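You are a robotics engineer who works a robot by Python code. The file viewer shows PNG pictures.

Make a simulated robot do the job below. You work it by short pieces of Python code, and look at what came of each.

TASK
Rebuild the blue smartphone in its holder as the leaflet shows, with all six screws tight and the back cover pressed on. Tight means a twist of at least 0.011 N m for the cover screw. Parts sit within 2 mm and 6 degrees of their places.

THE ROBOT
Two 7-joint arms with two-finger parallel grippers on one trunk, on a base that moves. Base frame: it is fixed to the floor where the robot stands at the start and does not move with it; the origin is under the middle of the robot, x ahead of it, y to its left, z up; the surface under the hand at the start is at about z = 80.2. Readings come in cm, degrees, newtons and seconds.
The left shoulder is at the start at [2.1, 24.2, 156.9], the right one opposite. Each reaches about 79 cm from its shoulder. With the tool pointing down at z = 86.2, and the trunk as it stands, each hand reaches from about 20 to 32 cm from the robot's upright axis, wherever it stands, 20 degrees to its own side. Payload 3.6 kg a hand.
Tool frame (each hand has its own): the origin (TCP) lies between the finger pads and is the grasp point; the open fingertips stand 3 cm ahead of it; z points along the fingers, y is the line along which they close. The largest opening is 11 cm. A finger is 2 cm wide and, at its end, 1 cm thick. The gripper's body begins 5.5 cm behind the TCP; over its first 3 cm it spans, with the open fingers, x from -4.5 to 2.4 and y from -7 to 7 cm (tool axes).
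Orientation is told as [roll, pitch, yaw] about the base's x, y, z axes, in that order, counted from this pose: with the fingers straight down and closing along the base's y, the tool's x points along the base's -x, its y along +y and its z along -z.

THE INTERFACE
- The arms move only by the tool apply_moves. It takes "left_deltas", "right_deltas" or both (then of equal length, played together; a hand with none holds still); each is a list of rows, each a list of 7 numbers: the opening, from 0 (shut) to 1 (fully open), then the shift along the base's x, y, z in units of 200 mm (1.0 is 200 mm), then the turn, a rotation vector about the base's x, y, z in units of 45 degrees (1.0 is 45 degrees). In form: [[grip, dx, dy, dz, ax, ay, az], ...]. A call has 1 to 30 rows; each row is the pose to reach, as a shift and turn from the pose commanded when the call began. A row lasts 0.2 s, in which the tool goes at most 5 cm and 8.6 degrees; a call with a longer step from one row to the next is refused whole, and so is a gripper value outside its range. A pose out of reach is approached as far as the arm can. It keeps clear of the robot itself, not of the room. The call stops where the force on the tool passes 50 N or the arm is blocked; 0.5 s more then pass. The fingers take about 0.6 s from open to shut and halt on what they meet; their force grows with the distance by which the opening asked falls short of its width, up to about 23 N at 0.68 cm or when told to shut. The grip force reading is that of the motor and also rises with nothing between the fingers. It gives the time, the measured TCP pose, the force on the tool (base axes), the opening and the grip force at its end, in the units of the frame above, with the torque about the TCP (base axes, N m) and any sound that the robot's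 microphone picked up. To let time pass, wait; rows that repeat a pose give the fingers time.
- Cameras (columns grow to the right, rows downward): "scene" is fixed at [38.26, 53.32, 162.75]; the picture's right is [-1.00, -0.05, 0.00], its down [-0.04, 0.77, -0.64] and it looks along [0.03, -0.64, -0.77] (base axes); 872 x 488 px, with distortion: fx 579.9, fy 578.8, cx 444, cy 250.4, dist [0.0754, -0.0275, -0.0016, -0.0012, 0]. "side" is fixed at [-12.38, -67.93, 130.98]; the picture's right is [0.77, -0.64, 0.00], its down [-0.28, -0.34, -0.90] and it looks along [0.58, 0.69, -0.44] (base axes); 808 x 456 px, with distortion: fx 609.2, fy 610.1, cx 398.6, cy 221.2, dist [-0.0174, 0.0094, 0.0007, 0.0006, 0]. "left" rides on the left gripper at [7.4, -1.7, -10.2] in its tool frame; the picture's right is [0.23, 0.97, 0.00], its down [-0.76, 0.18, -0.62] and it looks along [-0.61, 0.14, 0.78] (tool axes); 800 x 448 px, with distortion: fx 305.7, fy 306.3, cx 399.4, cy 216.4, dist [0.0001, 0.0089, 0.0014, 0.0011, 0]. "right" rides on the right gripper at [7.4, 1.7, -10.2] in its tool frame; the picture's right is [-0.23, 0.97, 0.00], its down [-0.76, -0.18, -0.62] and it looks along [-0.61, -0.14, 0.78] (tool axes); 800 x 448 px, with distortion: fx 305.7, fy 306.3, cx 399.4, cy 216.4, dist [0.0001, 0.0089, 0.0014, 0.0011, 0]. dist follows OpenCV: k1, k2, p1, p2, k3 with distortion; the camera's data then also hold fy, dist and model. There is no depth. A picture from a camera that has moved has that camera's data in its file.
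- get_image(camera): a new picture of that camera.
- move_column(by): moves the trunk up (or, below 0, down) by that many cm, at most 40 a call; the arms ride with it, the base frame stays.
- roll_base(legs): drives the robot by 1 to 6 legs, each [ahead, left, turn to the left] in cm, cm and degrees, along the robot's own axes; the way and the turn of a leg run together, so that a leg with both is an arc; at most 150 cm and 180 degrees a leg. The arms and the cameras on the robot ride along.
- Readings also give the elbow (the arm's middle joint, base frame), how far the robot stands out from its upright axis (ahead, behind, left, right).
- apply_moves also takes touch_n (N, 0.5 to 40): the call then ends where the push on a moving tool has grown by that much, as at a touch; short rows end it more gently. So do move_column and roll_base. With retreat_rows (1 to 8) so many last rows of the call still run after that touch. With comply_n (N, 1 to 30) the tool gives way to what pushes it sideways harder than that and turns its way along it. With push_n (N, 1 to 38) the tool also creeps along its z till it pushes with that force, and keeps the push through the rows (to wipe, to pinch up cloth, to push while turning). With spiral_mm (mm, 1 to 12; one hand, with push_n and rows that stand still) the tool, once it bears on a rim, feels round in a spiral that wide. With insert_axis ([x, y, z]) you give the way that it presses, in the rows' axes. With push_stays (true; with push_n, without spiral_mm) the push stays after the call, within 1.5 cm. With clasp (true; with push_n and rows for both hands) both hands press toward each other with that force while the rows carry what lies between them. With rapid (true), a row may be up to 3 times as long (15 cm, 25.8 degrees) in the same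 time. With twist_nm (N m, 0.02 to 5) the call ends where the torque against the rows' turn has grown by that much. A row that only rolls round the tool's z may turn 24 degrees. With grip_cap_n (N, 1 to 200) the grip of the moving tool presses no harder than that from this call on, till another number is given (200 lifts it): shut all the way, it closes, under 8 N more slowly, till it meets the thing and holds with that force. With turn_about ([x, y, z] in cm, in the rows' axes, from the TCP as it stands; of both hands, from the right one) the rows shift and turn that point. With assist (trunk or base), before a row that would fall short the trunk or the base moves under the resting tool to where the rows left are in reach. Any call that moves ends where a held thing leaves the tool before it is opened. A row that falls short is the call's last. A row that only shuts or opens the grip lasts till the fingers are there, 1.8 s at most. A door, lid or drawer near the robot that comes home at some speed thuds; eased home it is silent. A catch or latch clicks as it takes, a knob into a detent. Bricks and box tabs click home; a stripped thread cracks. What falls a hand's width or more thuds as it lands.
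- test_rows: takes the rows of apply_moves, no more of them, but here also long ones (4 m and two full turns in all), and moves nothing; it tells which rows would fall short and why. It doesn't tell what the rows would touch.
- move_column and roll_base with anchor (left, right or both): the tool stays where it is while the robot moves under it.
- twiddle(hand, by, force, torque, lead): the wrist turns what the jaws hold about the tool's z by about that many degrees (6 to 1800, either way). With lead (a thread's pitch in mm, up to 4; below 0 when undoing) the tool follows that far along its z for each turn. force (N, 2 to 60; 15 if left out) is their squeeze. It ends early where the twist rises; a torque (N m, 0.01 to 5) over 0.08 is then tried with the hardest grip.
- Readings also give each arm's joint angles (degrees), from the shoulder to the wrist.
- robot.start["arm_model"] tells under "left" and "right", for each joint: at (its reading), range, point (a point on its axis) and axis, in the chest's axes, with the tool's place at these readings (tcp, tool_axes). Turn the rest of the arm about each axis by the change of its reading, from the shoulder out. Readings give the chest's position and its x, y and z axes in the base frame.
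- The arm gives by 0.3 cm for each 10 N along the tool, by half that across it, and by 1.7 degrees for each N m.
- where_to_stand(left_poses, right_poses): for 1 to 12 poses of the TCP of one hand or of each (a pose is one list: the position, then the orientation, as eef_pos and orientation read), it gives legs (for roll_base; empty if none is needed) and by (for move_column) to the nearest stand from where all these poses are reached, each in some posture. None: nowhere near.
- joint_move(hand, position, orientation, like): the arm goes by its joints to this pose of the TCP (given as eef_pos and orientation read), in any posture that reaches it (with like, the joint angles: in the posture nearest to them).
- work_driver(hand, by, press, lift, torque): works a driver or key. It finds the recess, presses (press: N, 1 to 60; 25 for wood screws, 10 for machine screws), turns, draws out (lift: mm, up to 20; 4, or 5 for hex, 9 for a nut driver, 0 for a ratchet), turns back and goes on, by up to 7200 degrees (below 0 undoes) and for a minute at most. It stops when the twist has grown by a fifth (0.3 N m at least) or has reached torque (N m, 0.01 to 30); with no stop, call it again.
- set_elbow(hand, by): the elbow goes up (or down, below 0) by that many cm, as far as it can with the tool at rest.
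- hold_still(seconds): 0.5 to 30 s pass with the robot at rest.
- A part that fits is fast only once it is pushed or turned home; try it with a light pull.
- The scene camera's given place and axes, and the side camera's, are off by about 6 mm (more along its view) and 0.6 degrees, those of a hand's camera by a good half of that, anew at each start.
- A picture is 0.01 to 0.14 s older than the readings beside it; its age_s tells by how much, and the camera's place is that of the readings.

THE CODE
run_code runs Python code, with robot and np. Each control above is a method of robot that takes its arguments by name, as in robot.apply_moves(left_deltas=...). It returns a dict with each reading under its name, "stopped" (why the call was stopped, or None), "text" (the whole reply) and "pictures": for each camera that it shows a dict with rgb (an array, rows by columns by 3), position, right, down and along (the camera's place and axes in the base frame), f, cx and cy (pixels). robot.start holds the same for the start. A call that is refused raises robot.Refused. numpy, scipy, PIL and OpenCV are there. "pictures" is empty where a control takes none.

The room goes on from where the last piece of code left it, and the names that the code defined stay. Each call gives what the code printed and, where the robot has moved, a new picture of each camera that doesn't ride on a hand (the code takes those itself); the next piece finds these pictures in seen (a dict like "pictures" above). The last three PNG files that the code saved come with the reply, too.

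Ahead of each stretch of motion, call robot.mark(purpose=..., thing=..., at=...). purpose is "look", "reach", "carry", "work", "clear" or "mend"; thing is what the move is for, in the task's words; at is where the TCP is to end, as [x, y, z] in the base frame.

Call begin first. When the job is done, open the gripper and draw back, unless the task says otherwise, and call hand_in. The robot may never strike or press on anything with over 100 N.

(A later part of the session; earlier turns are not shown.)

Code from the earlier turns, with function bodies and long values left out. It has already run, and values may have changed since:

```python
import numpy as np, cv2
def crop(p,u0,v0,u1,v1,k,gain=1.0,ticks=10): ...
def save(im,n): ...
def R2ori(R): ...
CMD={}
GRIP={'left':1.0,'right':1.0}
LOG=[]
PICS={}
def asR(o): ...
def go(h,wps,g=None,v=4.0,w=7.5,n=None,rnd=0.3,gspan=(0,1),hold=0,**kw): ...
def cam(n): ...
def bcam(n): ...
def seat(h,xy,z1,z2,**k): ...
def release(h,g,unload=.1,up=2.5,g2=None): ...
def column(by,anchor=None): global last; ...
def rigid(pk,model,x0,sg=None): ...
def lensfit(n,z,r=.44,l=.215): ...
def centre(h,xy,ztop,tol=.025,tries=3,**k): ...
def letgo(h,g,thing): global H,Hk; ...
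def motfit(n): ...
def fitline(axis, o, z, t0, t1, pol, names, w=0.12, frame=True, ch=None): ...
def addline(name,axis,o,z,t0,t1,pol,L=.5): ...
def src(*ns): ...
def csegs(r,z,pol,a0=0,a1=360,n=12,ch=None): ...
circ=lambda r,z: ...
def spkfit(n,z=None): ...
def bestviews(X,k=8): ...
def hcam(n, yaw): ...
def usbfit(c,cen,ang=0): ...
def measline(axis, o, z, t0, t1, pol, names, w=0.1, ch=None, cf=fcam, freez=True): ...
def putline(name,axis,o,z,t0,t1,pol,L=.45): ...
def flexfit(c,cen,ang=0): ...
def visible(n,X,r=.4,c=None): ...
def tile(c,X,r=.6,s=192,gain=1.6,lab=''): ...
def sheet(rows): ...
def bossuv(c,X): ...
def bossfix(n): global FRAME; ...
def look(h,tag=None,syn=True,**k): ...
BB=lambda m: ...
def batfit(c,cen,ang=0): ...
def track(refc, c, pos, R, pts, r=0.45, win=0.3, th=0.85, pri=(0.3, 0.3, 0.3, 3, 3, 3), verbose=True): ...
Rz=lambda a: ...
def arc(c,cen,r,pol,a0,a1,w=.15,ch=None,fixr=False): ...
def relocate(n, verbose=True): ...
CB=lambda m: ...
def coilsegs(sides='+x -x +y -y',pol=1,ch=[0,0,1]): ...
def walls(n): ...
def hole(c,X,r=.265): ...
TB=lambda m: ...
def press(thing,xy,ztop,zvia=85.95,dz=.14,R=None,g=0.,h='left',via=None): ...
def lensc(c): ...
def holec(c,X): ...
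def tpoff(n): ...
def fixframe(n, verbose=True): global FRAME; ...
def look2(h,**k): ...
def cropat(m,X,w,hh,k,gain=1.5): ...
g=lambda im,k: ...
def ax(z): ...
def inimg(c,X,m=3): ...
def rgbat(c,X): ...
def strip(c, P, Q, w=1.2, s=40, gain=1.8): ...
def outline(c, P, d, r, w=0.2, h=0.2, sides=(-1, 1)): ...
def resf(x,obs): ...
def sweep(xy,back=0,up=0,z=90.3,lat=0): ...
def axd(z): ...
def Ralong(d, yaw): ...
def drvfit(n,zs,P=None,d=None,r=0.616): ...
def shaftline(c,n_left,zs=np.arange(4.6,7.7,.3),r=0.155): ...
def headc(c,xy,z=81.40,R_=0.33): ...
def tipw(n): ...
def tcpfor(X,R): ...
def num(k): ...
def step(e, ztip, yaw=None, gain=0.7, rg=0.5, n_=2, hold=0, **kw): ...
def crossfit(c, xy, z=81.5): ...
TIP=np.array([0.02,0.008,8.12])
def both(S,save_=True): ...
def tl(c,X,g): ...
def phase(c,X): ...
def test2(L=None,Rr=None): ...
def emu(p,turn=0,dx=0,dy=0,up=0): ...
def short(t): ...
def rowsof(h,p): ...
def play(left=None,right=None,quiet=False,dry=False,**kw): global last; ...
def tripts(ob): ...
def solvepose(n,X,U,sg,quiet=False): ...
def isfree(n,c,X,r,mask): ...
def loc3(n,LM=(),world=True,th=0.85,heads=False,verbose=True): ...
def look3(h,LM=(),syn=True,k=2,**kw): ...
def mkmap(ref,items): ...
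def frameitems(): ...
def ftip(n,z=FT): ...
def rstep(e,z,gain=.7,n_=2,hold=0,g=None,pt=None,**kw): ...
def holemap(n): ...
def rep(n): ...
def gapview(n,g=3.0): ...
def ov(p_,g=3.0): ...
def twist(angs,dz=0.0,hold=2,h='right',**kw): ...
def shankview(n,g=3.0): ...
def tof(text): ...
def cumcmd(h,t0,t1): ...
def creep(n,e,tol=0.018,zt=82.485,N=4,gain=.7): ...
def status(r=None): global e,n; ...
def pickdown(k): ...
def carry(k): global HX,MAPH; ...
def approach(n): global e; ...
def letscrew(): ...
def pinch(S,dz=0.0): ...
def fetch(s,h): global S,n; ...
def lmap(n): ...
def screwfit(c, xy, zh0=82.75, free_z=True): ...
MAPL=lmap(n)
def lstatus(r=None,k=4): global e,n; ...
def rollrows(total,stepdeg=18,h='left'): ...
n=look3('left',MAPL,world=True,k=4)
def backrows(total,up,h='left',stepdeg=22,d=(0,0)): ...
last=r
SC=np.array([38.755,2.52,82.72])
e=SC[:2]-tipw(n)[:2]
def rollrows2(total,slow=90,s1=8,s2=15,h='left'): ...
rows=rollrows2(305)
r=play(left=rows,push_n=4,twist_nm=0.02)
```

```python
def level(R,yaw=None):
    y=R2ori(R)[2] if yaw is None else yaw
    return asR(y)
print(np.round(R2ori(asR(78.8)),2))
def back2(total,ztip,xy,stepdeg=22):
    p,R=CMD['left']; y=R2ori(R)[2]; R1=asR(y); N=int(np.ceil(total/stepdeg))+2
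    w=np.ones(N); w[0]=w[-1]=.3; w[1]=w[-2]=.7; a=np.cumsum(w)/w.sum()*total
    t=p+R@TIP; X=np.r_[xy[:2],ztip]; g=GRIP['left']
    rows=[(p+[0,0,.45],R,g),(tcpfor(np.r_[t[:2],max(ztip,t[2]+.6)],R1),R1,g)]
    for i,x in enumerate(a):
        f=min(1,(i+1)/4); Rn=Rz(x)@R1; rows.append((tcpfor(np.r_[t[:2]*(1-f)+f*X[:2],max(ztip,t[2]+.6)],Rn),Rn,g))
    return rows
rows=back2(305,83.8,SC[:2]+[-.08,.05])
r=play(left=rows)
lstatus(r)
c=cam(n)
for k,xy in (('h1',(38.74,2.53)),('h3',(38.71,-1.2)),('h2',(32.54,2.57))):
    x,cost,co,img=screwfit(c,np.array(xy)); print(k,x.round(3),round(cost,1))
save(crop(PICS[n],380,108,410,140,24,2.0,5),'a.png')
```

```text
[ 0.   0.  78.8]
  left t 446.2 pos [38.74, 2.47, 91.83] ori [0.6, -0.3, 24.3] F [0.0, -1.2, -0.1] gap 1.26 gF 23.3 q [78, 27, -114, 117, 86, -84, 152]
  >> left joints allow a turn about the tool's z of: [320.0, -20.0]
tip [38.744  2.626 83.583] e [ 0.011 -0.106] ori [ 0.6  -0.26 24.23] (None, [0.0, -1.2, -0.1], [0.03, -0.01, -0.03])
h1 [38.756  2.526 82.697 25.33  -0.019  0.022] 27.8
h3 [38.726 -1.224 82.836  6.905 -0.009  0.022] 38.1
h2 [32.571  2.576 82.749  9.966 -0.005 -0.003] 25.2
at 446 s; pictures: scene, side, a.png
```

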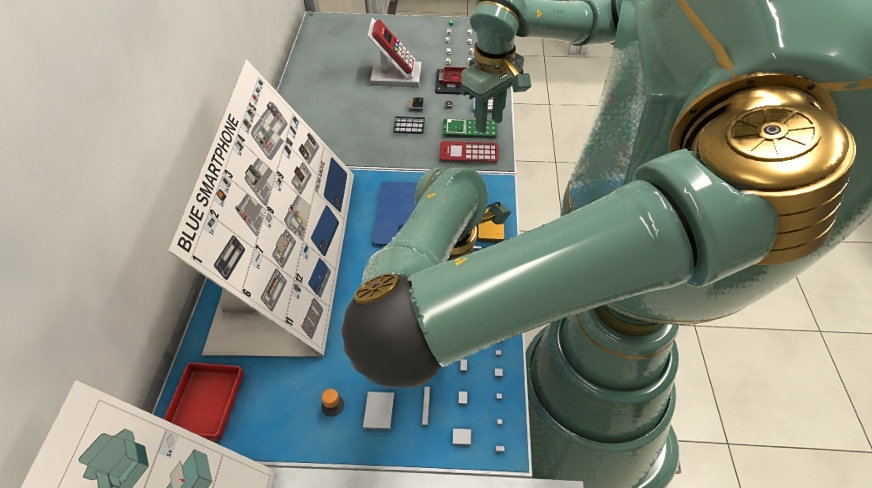

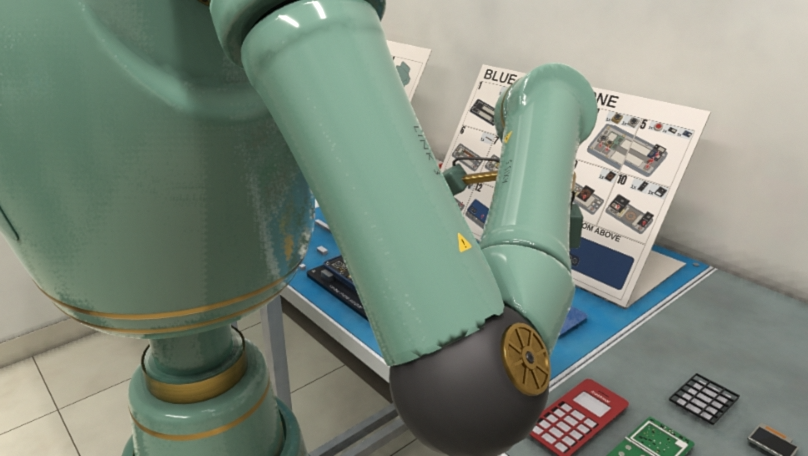

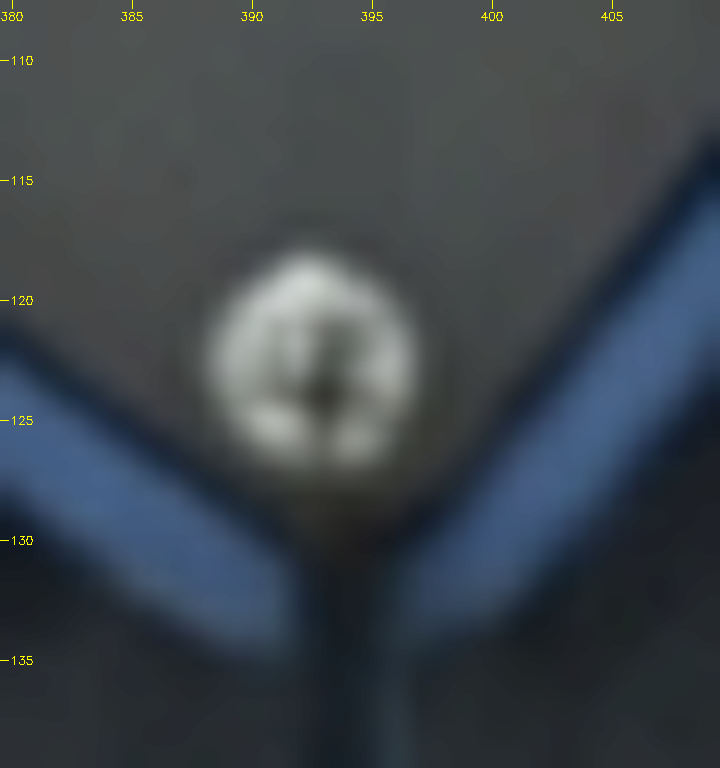

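```python
SC=np.array([38.755,2.525,82.70]); e=SC[:2]-tipw(n)[:2]
r=step(e,83.0,gain=0.8,rg=0.6,n_=3); lstatus(r)
r=step(e,82.48,gain=0.7,rg=0,n_=2,hold=2); lstatus(r)
```

```text
left t 447.1 pos [38.67, 2.49, 91.18] ori [0.1, 0.0, 24.1] F [0.6, 0.3, 0.0] gap 1.26 gF 23.0 q [77, 28, -114, 117, 85, -83, 151]
  >> left joints allow a turn about the tool's z of: [320.0, -20.0]
tip [38.795  2.543 83.012] e [-0.04  -0.018] ori [ 0.14 -0.07 24.04] (None, [0.6, 0.3, 0.0], [-0.02, -0.02, 0.05])
  left t 448.0 pos [38.8, 2.44, 90.73] ori [0.1, 0.0, 24.2] F [-0.1, -0.2, 0.1] gap 1.26 gF 23.1 q [76, 27, -114, 116, 84, -83, 151]
  >> left_mean force: [-0.05, 0.26, 0.02]
  >> right_mean force: [0.18, -0.08, 0.01]
  >> left joints allow a turn about the tool's z of: [320.0, -20.0]
tip [38.761  2.544 82.525] e [-0.006 -0.019] ori [ 0.16 -0.1  24.07] ([-0.05, 0.26, 0.02], [-0.1, -0.2, 0.1], [0.04, 0.01, 0.0])
at 448 s; pictures: scene, side, a.png
```

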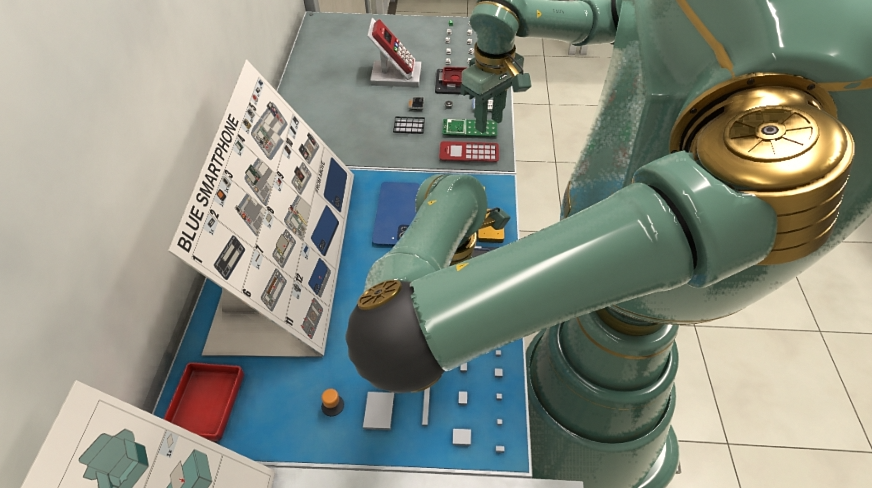

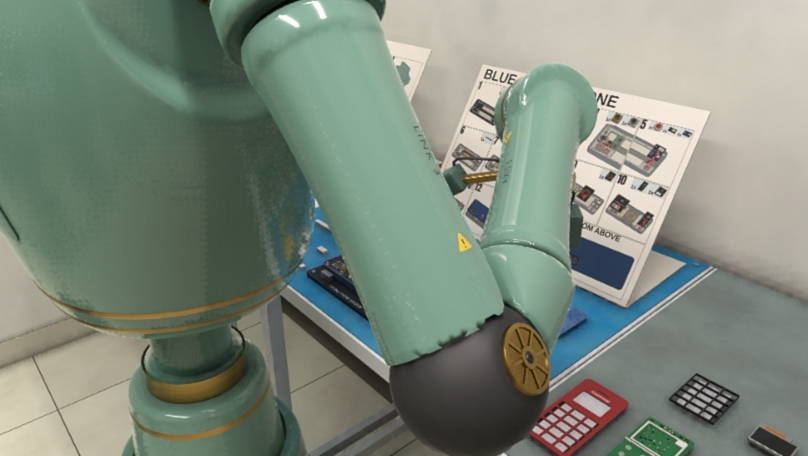

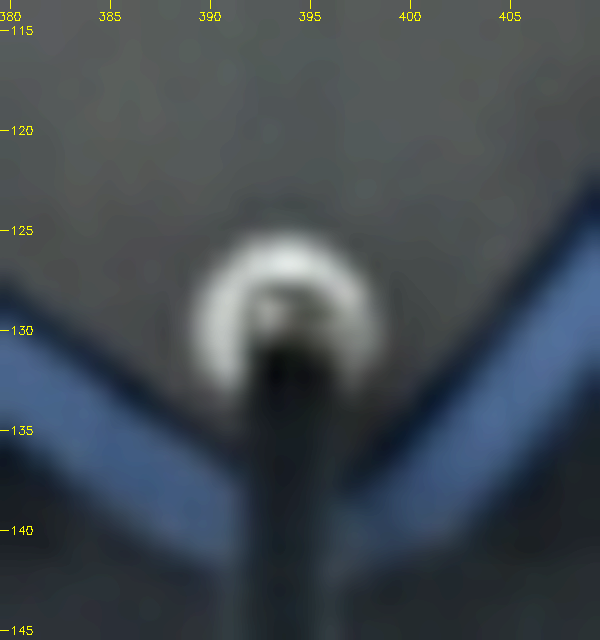

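```python
def ring(n):
    return None
def brief2(r): print('t',r['time_s'],'pos',r['left_eef_pos'],'ori',r['left_orientation'],'F',r['left_force'],r.get('left_mean force'),'T',r['left_ft_torque'],r['stopped'],[l for l in r['text'].split('\n') if l.startswith(('heard','push','turn'))])
P0,R0_=CMD['left']
ims=[]
p,R=CMD['left']
r=play(left=[(p,R,0.0)]*3,push_n=6,quiet=True); brief2(r); n=look3('left',MAPL,world=False,verbose=False,k=4); print(tipw(n).round(3)); ims.append(crop(PICS[n],383,118,405,142,16,2.2,5))
for i in range(3):
    p,R=CMD['left']
    r=play(left=[(p,Rz(-a)@R,0.0) for a in (4,10,17,24,30)],push_n=6,twist_nm=0.02,quiet=True); brief2(r)
    n=look3('left',MAPL,world=False,verbose=False,k=4); print(tipw(n).round(3)); ims.append(crop(PICS[n],383,118,405,142,16,2.2,5))
    if r['stopped']: break
save(np.hstack([np.array(i) for i in ims]),'a.png')
```

```text
t 448.8 pos [38.81, 2.37, 90.52] ori [0.2, 0.0, 24.2] F [-0.8, 0.5, 6.4] [-0.17, 0.5, 3.68] T [0.0, 0.0, -0.01] None []
[38.789  2.514 82.42 ]
t 450.3 pos [38.76, 2.35, 90.51] ori [0.1, -0.1, -5.8] F [0.3, 0.0, 7.0] None T [0.03, 0.0, 0.0] None []
[38.761  2.494 82.399]
t 452.1 pos [38.71, 2.43, 90.6] ori [0.0, -0.4, -35.8] F [1.3, 0.0, 4.6] None T [-0.03, -0.04, 0.03] None []
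[38.747  2.492 82.43 ]
t 453.9 pos [38.74, 2.42, 90.58] ori [0.1, -0.4, -66.0] F [0.4, 0.4, 6.5] None T [0.04, 0.01, 0.01] None []
[38.744  2.495 82.482]
at 454 s; pictures: scene, side, a.png
```

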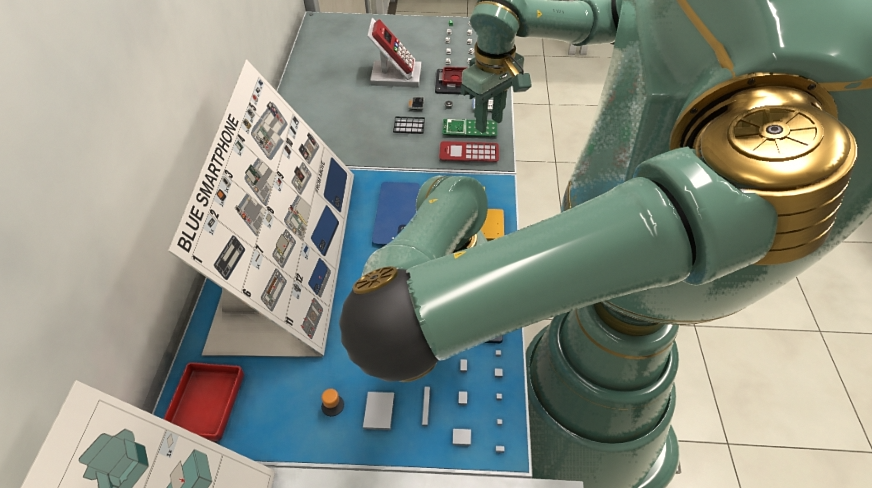

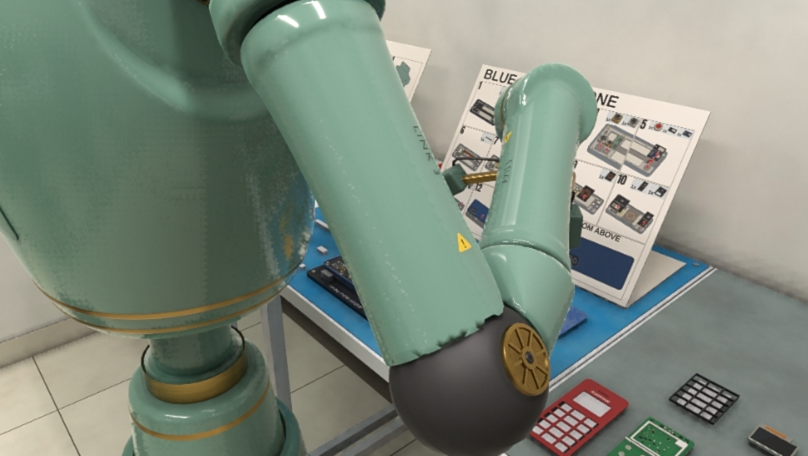

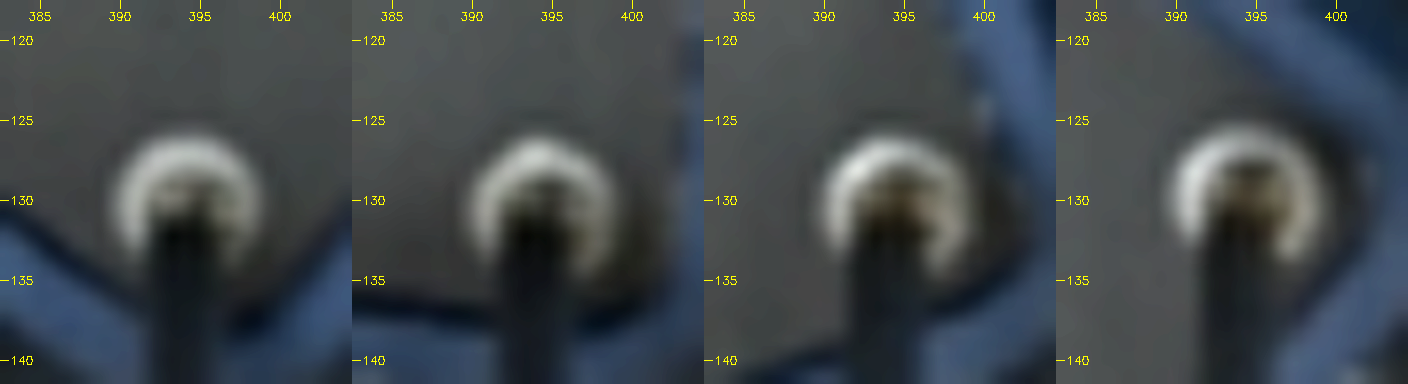

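```python
p,R=CMD['left']
r=play(left=[(p,Rz(-a)@R,0.0) for a in (4,10,17,25,33,41,49,55)],push_n=6,twist_nm=0.02,quiet=True); brief2(r)
n=look3('left',MAPL,world=False,verbose=False,k=4); print(tipw(n).round(3)); ims=[crop(PICS[n],383,114,405,142,20,2.2,5)]
p,R=CMD['left']
r=go('left',[(p+[0,0,1.1],R)],n=3); n=look3('left',MAPL,world=False,verbose=False,k=6); print(tipw(n).round(3)); ims.append(crop(PICS[n],383,114,405,142,20,2.2,5))
c=cam(n)
for k,xy in (('h1',(38.74,2.53)),('h3',(38.71,-1.2)),('h2',(32.54,2.57))):
    try:
        x,cost,co,img=screwfit(c,np.array(xy)); print(k,x.round(3),round(cost,1))
    except Exception as ex: print(k,ex)
save(np.hstack([np.array(i) for i in ims]),'a.png')
```

```text
t 456.0 pos [38.68, 2.42, 90.59] ori [0.3, -0.1, -121.0] F [0.5, -0.6, 4.0] None T [-0.03, -0.07, 0.03] None []
[38.708  2.509 82.431]
  left t 456.9 pos [38.68, 2.45, 91.44] ori [0.2, -0.1, -121.0] F [-0.4, -0.8, -0.5] gap 1.26 gF 23.4 q [82, 26, -120, 118, 84, -78, 7]
  >> left joints allow a turn about the tool's z of: [180.0, -160.0]
[38.684  2.58  83.37 ]
h1 [ 38.751   2.549  82.64  -17.857  -0.011   0.009] 33.4
h3 [38.792 -1.08  83.179 23.487 -0.115  0.042] 414.0
h2 [32.539  2.569 82.714 25.183 -0.005  0.01 ] 33.2
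at 457 s; pictures: scene, side, a.png
```

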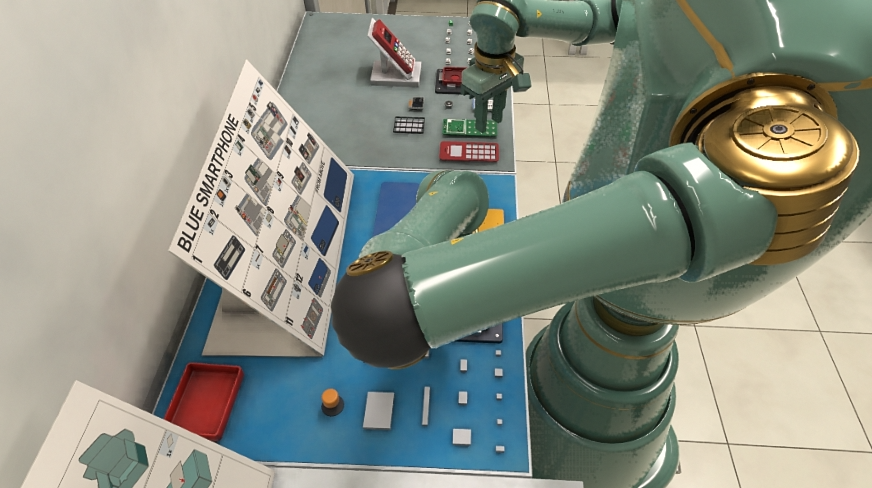

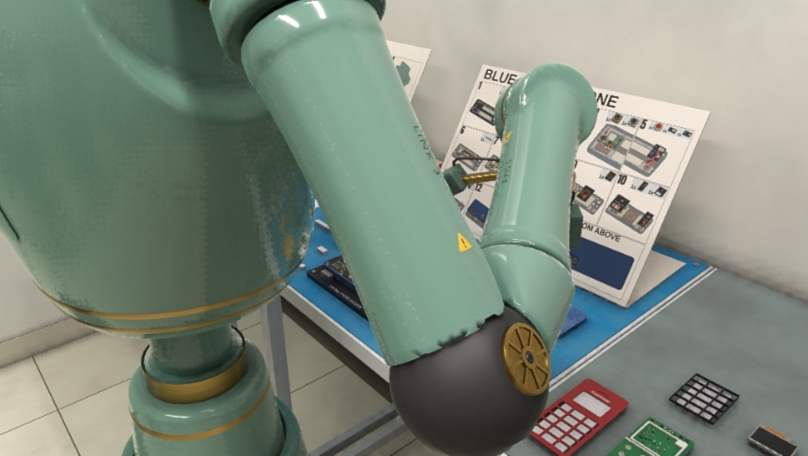

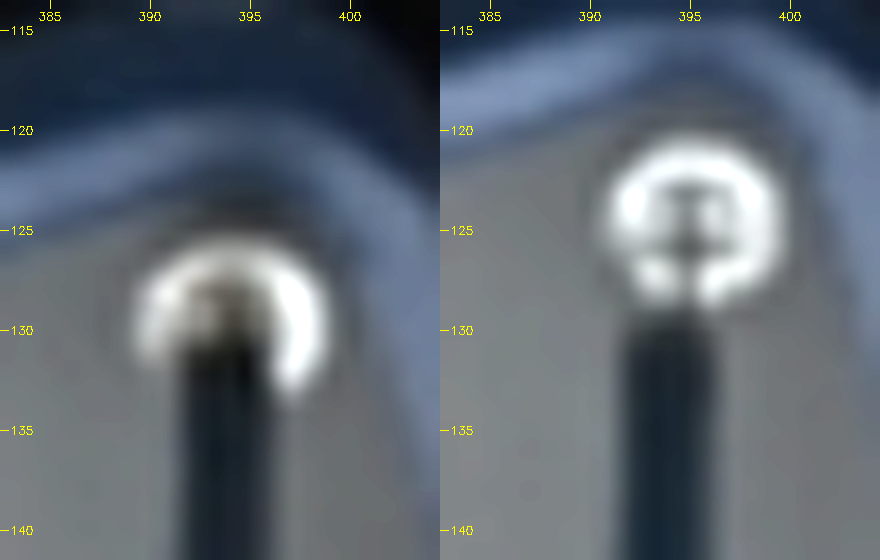

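```python
HIST=[]
def lk(k=3):
    global n,e
    n=look3('left',MAPL,world=False,verbose=False,k=k); t=tipw(n); e=SC[:2]-t[:2]; return t
def fit_here():
    x,cost,co,img=screwfit(cam(n),SC[:2],zh0=SC[2]); return x,cost
def yawnow(): return R2ori(CMD['left'][1])[2]
def seat(zseat,verbose=True):
    # from the hover: centre the tip by the hand camera and set it into the cross
    t=lk()
    if np.hypot(*e)>.14 or t[2]-zseat>1.0:
        step(e,zseat+.45,gain=.85,rg=.5,n_=2,quiet=True); t=lk()
    e0=e.copy(); r=step(e,zseat,gain=.75,rg=0,n_=2,quiet=True); t=lk()
    if verbose: print('  seat: e before',e0.round(2),'after',e.round(2),'tip z %.2f'%t[2],'F',r['left_force'],'ori',r['left_orientation'])
    return np.hypot(*e)
def turn(total,sd=9.5,push=5,tw=0.02,ease=True):
    p,R=CMD['left']; y0=yawnow(); N=int(np.ceil(total/sd)); w=np.ones(N)
    if sd>12: w=np.r_[.25,.6,np.ones(N-1),.6,.25]
    a=np.cumsum(w)/w.sum()*total; q0=last['left_joint angles'][6]
    r=play(left=[(p,Rz(-x)@R,0.0) for x in a],push_n=push,twist_nm=tw,quiet=True)
    d=(y0-r['left_orientation'][2])%360; brief2(r); print('  turned %.0f'%d)
    if 'heard' in r['text']: print([l for l in r['text'].split('\n') if 'heard' in l])
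    return r,d
def back(total,zt):
    r=play(left=back2(total,zt,SC[:2]),quiet=True); t=lk(6); x,cost=fit_here()
    print('  back: yaw %.1f q7 %.0f tip'%(r['left_orientation'][2],r['left_joint angles'][6]),t.round(2),'screw',x[:4].round(3),'cost %.0f'%cost); return x
# the cross stands at -17.9 degrees: come back to a matching hand angle
robot.mark(purpose='work',thing='cover screw',at=[38.75,2.53,90.5])
x=back(121-22,83.5)
save(crop(PICS[n],383,114,405,142,20,2.2,5),'a.png')
```

```text
back: yaw -21.9 q7 106 tip [38.79  2.42 83.89] screw [ 38.737   2.523  82.66  -13.252] cost 17
at 459 s; pictures: scene, side, a.png
```

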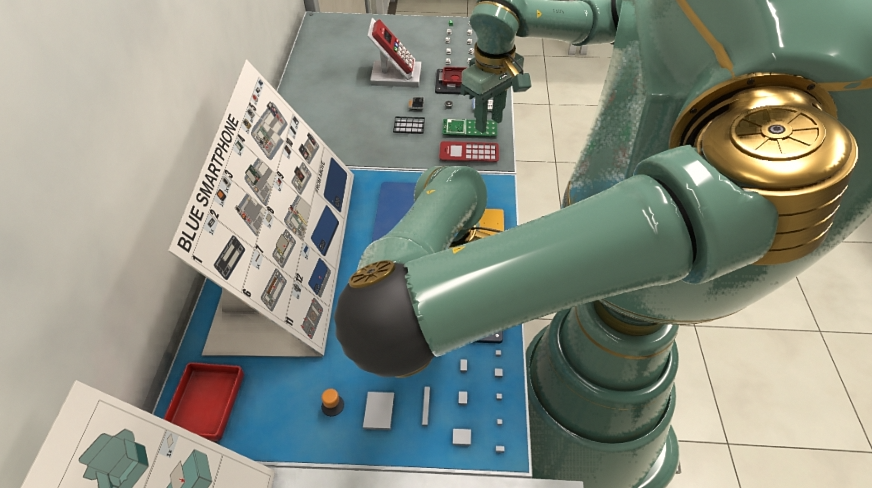

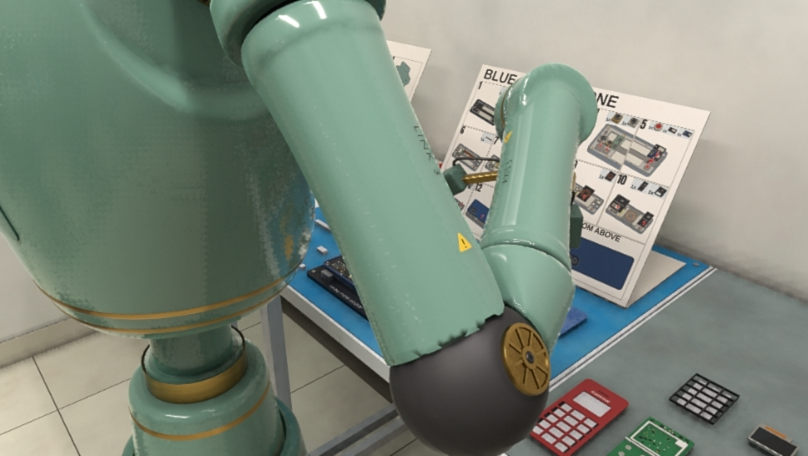

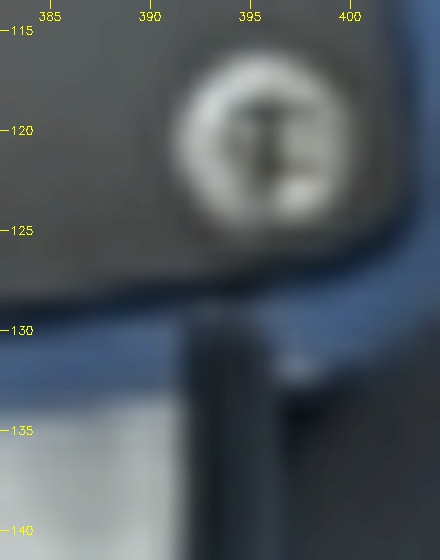

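```python
SC=np.array([38.745,2.53,82.66])
d_=seat(82.48)
if d_<.12:
    r,d=turn(262)
    if not r['stopped']:
        x=back(262+16,83.5); save(crop(PICS[n],383,114,405,142,20,2.2,5),'a.png')
```

```text
seat: e before [-0.11 -0.07] after [0.02 0.05] tip z 82.49 F [0.1, 0.8, -0.2] ori [-0.1, 0.0, -22.1]
t 467.4 pos [38.81, 2.35, 90.51] ori [0.2, -0.4, 76.1] F [-0.4, 0.9, 4.0] None T [0.01, -0.02, -0.01] None []
  turned 262
  back: yaw -6.1 q7 121 tip [38.52  2.62 83.31] screw [38.735  2.509 82.645  3.283] cost 81
at 471 s; pictures: scene, side, a.png
```

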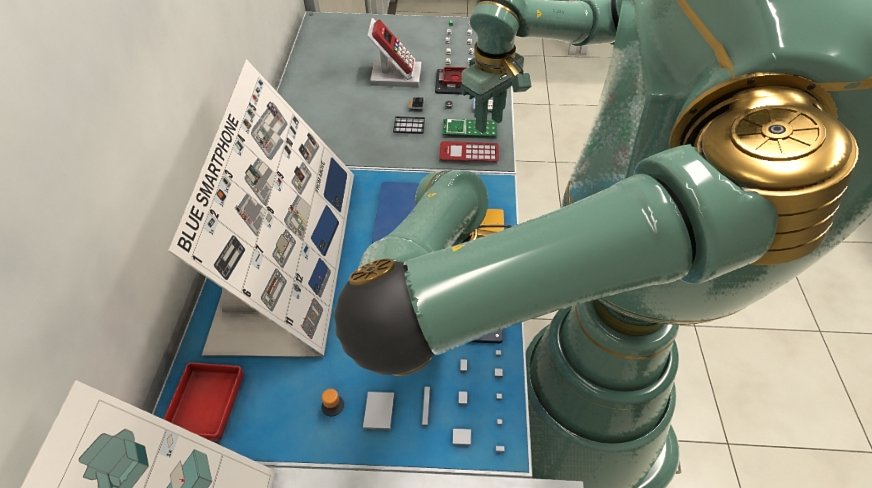

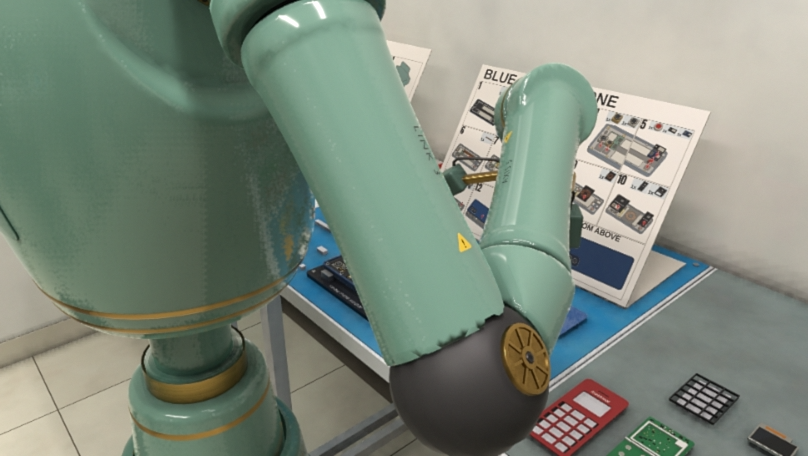

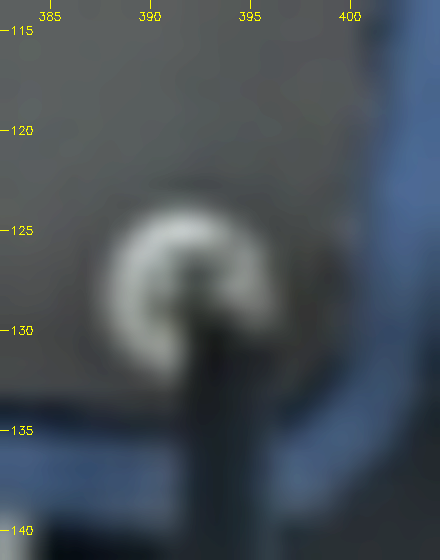

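```python
SC=np.array([38.74,2.52,82.64])
d_=seat(82.45)
if d_<.12:
    r,d=turn(270)
    if not r['stopped']:
        x=back(270+8,83.75); save(crop(PICS[n],383,114,405,142,20,2.2,5),'a.png')
```

```text
seat: e before [-0.01  0.01] after [ 0.02 -0.02] tip z 82.48 F [-0.3, 0.7, 0.7] ori [0.1, 0.0, -5.6]
t 480.0 pos [38.71, 2.45, 90.46] ori [-0.3, 0.1, 120.7] F [-0.6, 1.0, 1.2] None T [0.05, 0.02, 0.01] stopped in row 26 (left hand): the torque grew by the amount asked; the commanded pose is now the measured one []
  turned 234
at 480 s; pictures: scene, side
```

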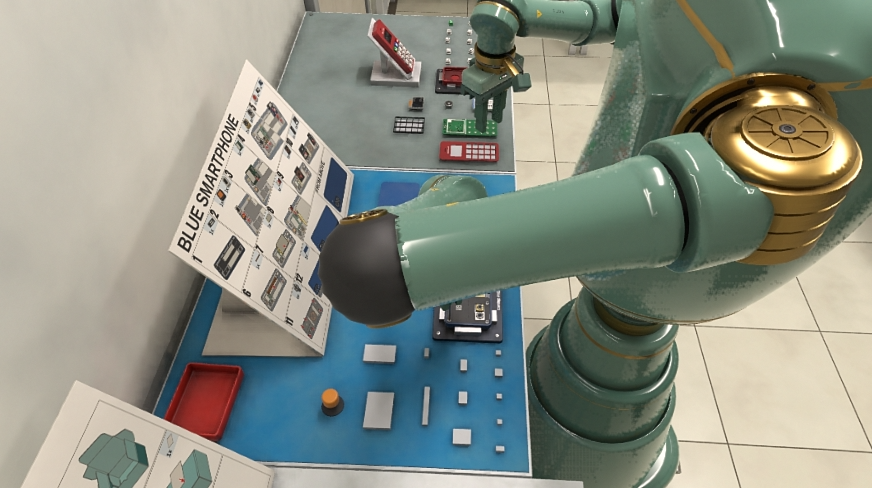

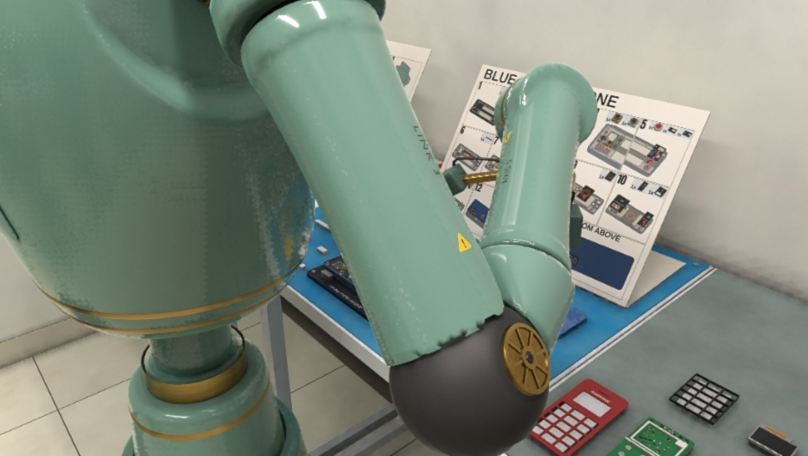

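```python
print(last['left_joint angles'],last['left_elbow'])
y_stop=yawnow()
p,R=CMD['left']; r=play(left=[(p,Rz(4)@R,0.0),(p,Rz(4)@R,0.0)],push_n=5,quiet=True); brief2(r)
r,d=turn(44,sd=3,push=6)
print('beyond first stop %.1f'%(y_stop-r['left_orientation'][2]))
```

```text
[87.7, 20.7, -128.0, 116.3, 82.7, -68.1, -110.4] [44.52, 25.61, 126.22]
t 480.7 pos [38.74, 2.44, 90.44] ori [-0.2, -0.2, 124.8] F [-0.8, 1.5, 3.3] None T [0.08, 0.1, 0.01] None []
t 486.0 pos [38.81, 2.42, 90.42] ori [-0.1, 0.0, 81.3] F [-0.6, 1.3, 6.4] None T [0.06, 0.05, 0.03] None []
  turned 44
beyond first stop 39.4
at 486 s; pictures: scene, side
```

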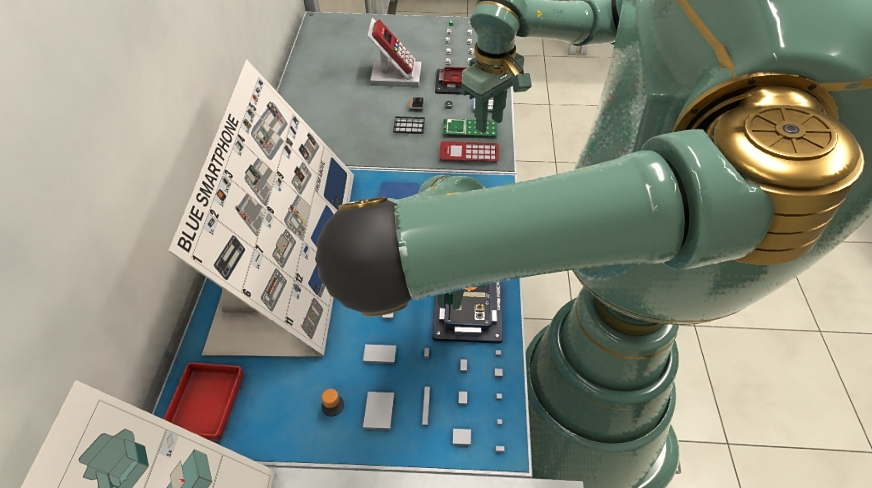

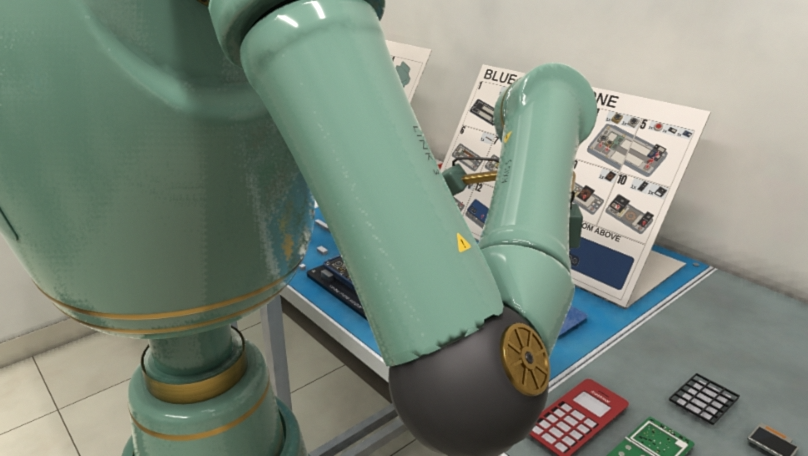

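```python
def meanT(k=12):
    T=[robot.hold_still(seconds=0.5)['left_ft_torque'] for i in range(k)]
    return np.mean(T,0).round(3), np.array(T)[:,2]
print(meanT(12))
t=lk(4); print(t.round(3),e.round(3))
save(crop(PICS[n],383,114,405,142,20,2.2,5),'a.png')
```

```text
(array([0.065, 0.042, 0.001]), array([-0.03,  0.01,  0.01, -0.01,  0.01,  0.01, -0.02, -0.03,  0.03,
        0.01,  0.03, -0.01]))
[38.759  2.534 82.366] [-0.019 -0.014]
at 492 s; pictures: scene, side, a.png
```

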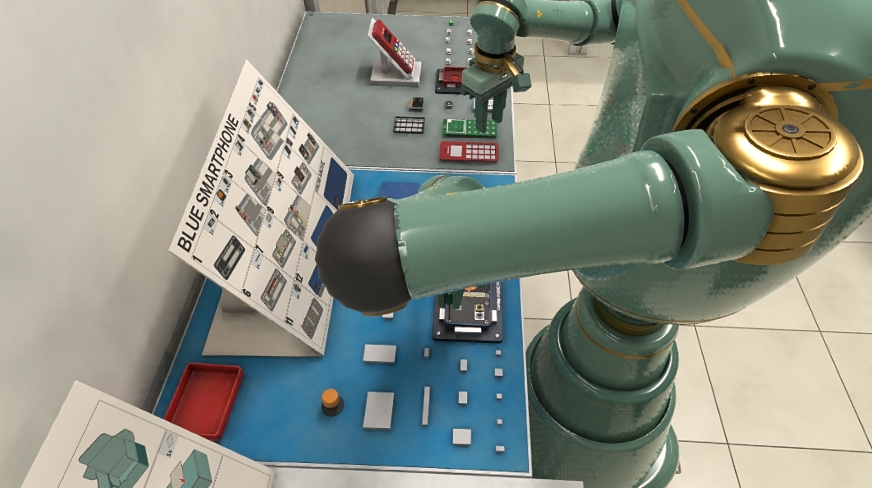

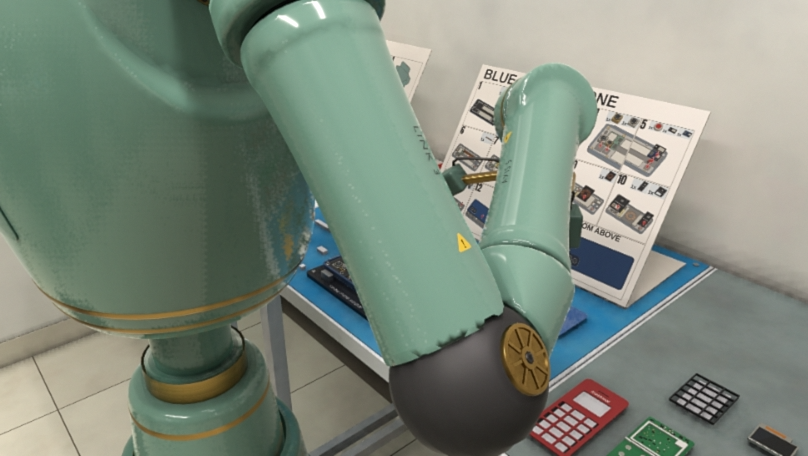

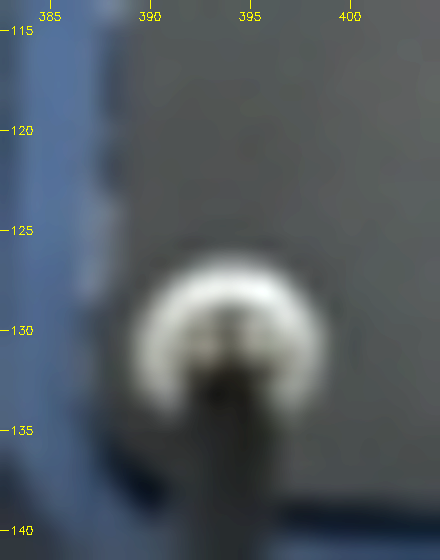

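```python
x=back(281,83.75); ims=[crop(PICS[n],383,114,405,142,20,2.2,5)]
SC=np.array([38.74,2.52,82.62])
d_=seat(82.43)
if d_<.12:
    r,d=turn(272)
    print(r['left_joint angles'])
    t=lk(4); ims.append(crop(PICS[n],383,114,405,142,20,2.2,5)); print(t.round(2))
save(np.hstack([np.array(i) for i in ims]),'a.png')
```

```text
back: yaw 1.9 q7 129 tip [38.69  2.4  83.53] screw [38.77   2.486 82.616  7.83 ] cost 27
  seat: e before [-0.03  0.01] after [-0.01 -0.05] tip z 82.48 F [-0.9, -0.2, 1.0] ori [-0.5, 0.1, 1.7]
t 498.6 pos [38.8, 2.42, 90.48] ori [0.2, 0.1, -14.2] F [0.3, -0.3, -0.9] None T [-0.01, -0.03, -0.01] stopped in row 4 (left hand): the torque grew by the amount asked; the commanded pose is now the measured one []
  turned 16
[81.7, 24.5, -120.7, 115.9, 83.8, -76.0, 113.1]
[38.77  2.52 82.4 ]
at 499 s; pictures: scene, side, a.png
```

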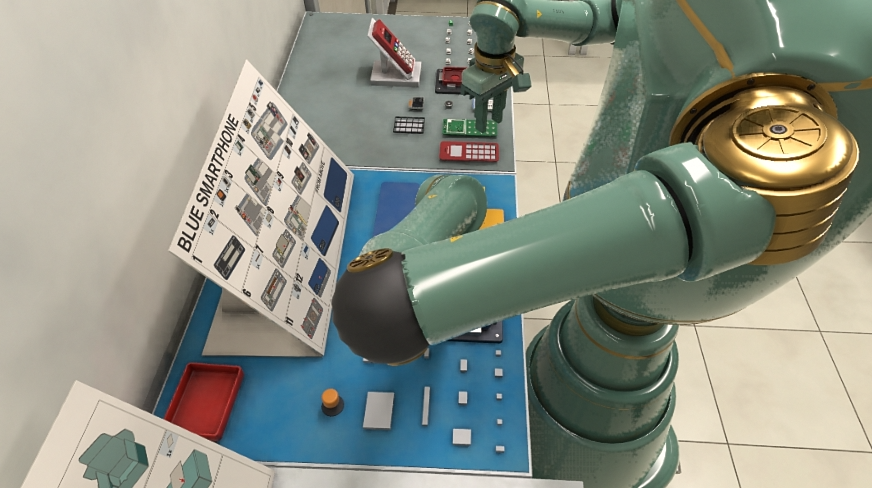

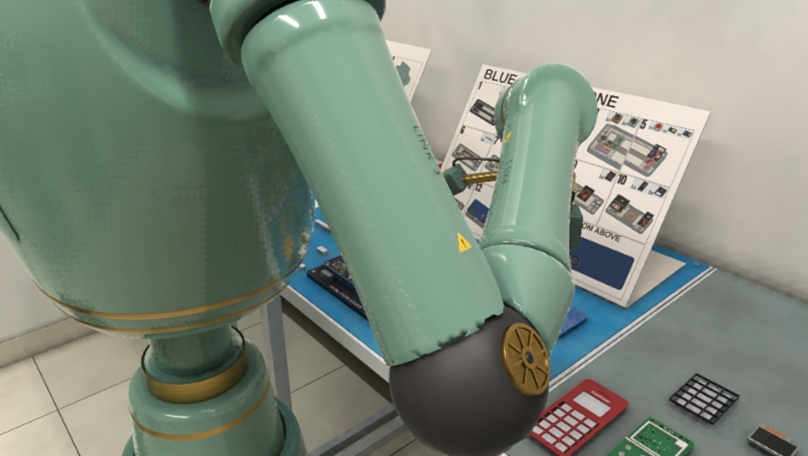

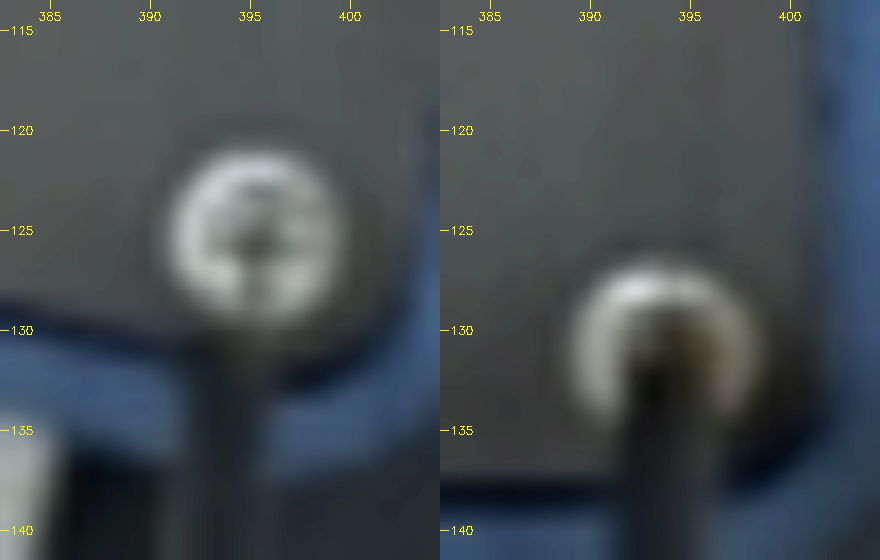

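```python
p,R=CMD['left']; y0=yawnow()
a=np.r_[0,0,np.arange(1,25)*4.0]
r=play(left=[(p,Rz(-x)@R,0.0) for x in a],push_n=6,twist_nm=0.02,quiet=True); brief2(r); print('turned',(y0-r['left_orientation'][2])%360)
print([l for l in r['text'].split('\n') if not l.startswith(('left','right','chest','robot','trunk','stands','time'))])
t=lk(4); print(t.round(2)); save(crop(PICS[n],383,114,405,142,20,2.2,5),'a.png')
```

```text
t 503.9 pos [38.84, 2.4, 90.47] ori [-0.2, 0.2, -64.1] F [0.2, 0.6, 1.8] None T [-0.01, 0.04, 0.02] stopped in row 16 (left hand): the torque grew by the amount asked; the commanded pose is now the measured one []
turned 49.91861661533231
['stopped in row 16 (left hand): the torque grew by the amount asked; the commanded pose is now the measured one']
[38.81  2.51 82.37]
at 504 s; pictures: scene, side, a.png
```

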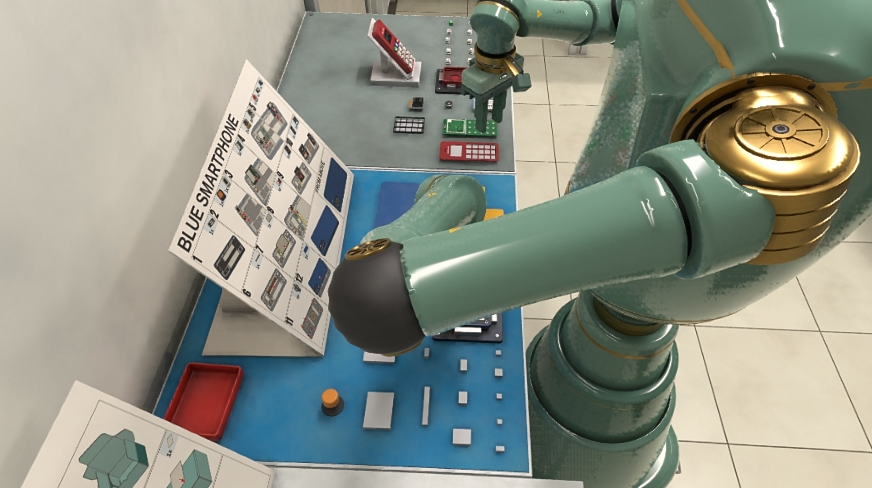

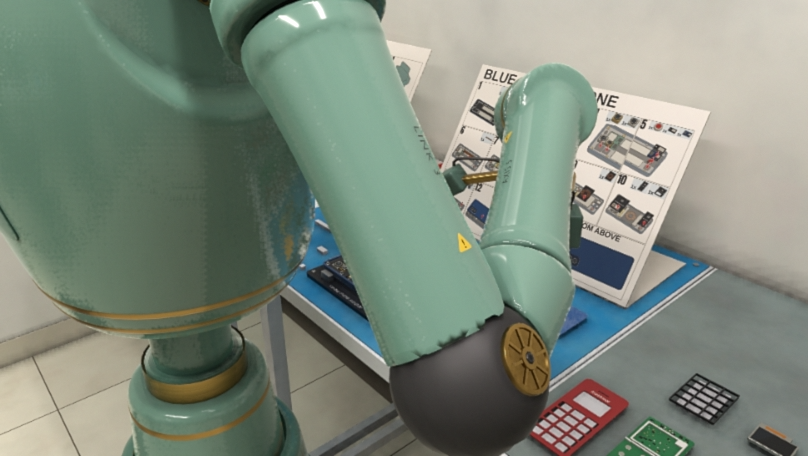

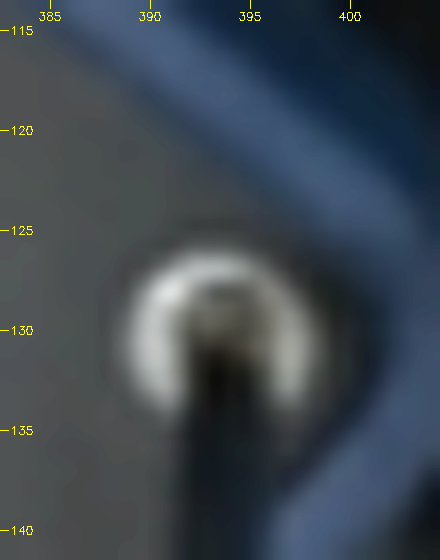

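```python
print(meanT(12))
for a in LOG[-8:]:
    tx=a[2]; print(a[1],[l for l in tx.split('\n') if l.startswith(('left_ft','heard','stopped','left_eef','left_ori'))])
```

```text
(array([ 0.015,  0.017, -0.004]), array([ 0.  ,  0.  , -0.01,  0.  , -0.02,  0.01, -0.01, -0.02,  0.02,
       -0.01,  0.03, -0.04]))
{'push_n': 5, 'twist_nm': 0.02} ['left_eef_pos: [38.71, 2.45, 90.46]', 'left_orientation: [-0.3, 0.1, 120.7]', 'left_ft_torque: [0.05, 0.02, 0.01]', 'stopped in row 26 (left hand): the torque grew by the amount asked; the commanded pose is now the measured one']
{'push_n': 5} ['left_eef_pos: [38.74, 2.44, 90.44]', 'left_orientation: [-0.2, -0.2, 124.8]', 'left_ft_torque: [0.08, 0.1, 0.01]']
{'push_n': 6, 'twist_nm': 0.02} ['left_eef_pos: [38.81, 2.42, 90.42]', 'left_orientation: [-0.1, 0.0, 81.3]', 'left_ft_torque: [0.06, 0.05, 0.03]']
{} ['left_eef_pos: [38.67, 2.35, 91.73]', 'left_orientation: [-0.4, 0.1, 1.9]', 'left_ft_torque: [-0.03, -0.02, 0.01]']
{} ['left_eef_pos: [38.71, 2.48, 90.99]', 'left_orientation: [-0.3, 0.1, 1.7]', 'left_ft_torque: [-0.03, 0.0, 0.03]']
{} ['left_eef_pos: [38.86, 2.57, 90.66]', 'left_orientation: [-0.5, 0.1, 1.7]', 'left_ft_torque: [-0.02, -0.02, -0.01]']
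{'push_n': 5, 'twist_nm': 0.02} ['left_eef_pos: [38.8, 2.42, 90.48]', 'left_orientation: [0.2, 0.1, -14.2]', 'left_ft_torque: [-0.01, -0.03, -0.01]', 'stopped in row 4 (left hand): the torque grew by the amount asked; the commanded pose is now the measured one']
{'push_n': 6, 'twist_nm': 0.02} ['left_eef_pos: [38.84, 2.4, 90.47]', 'left_orientation: [-0.2, 0.2, -64.1]', 'left_ft_torque: [-0.01, 0.04, 0.02]', 'stopped in row 16 (left hand): the torque grew by the amount asked; the commanded pose is now the measured one']
at 510 s; pictures: scene, side
```

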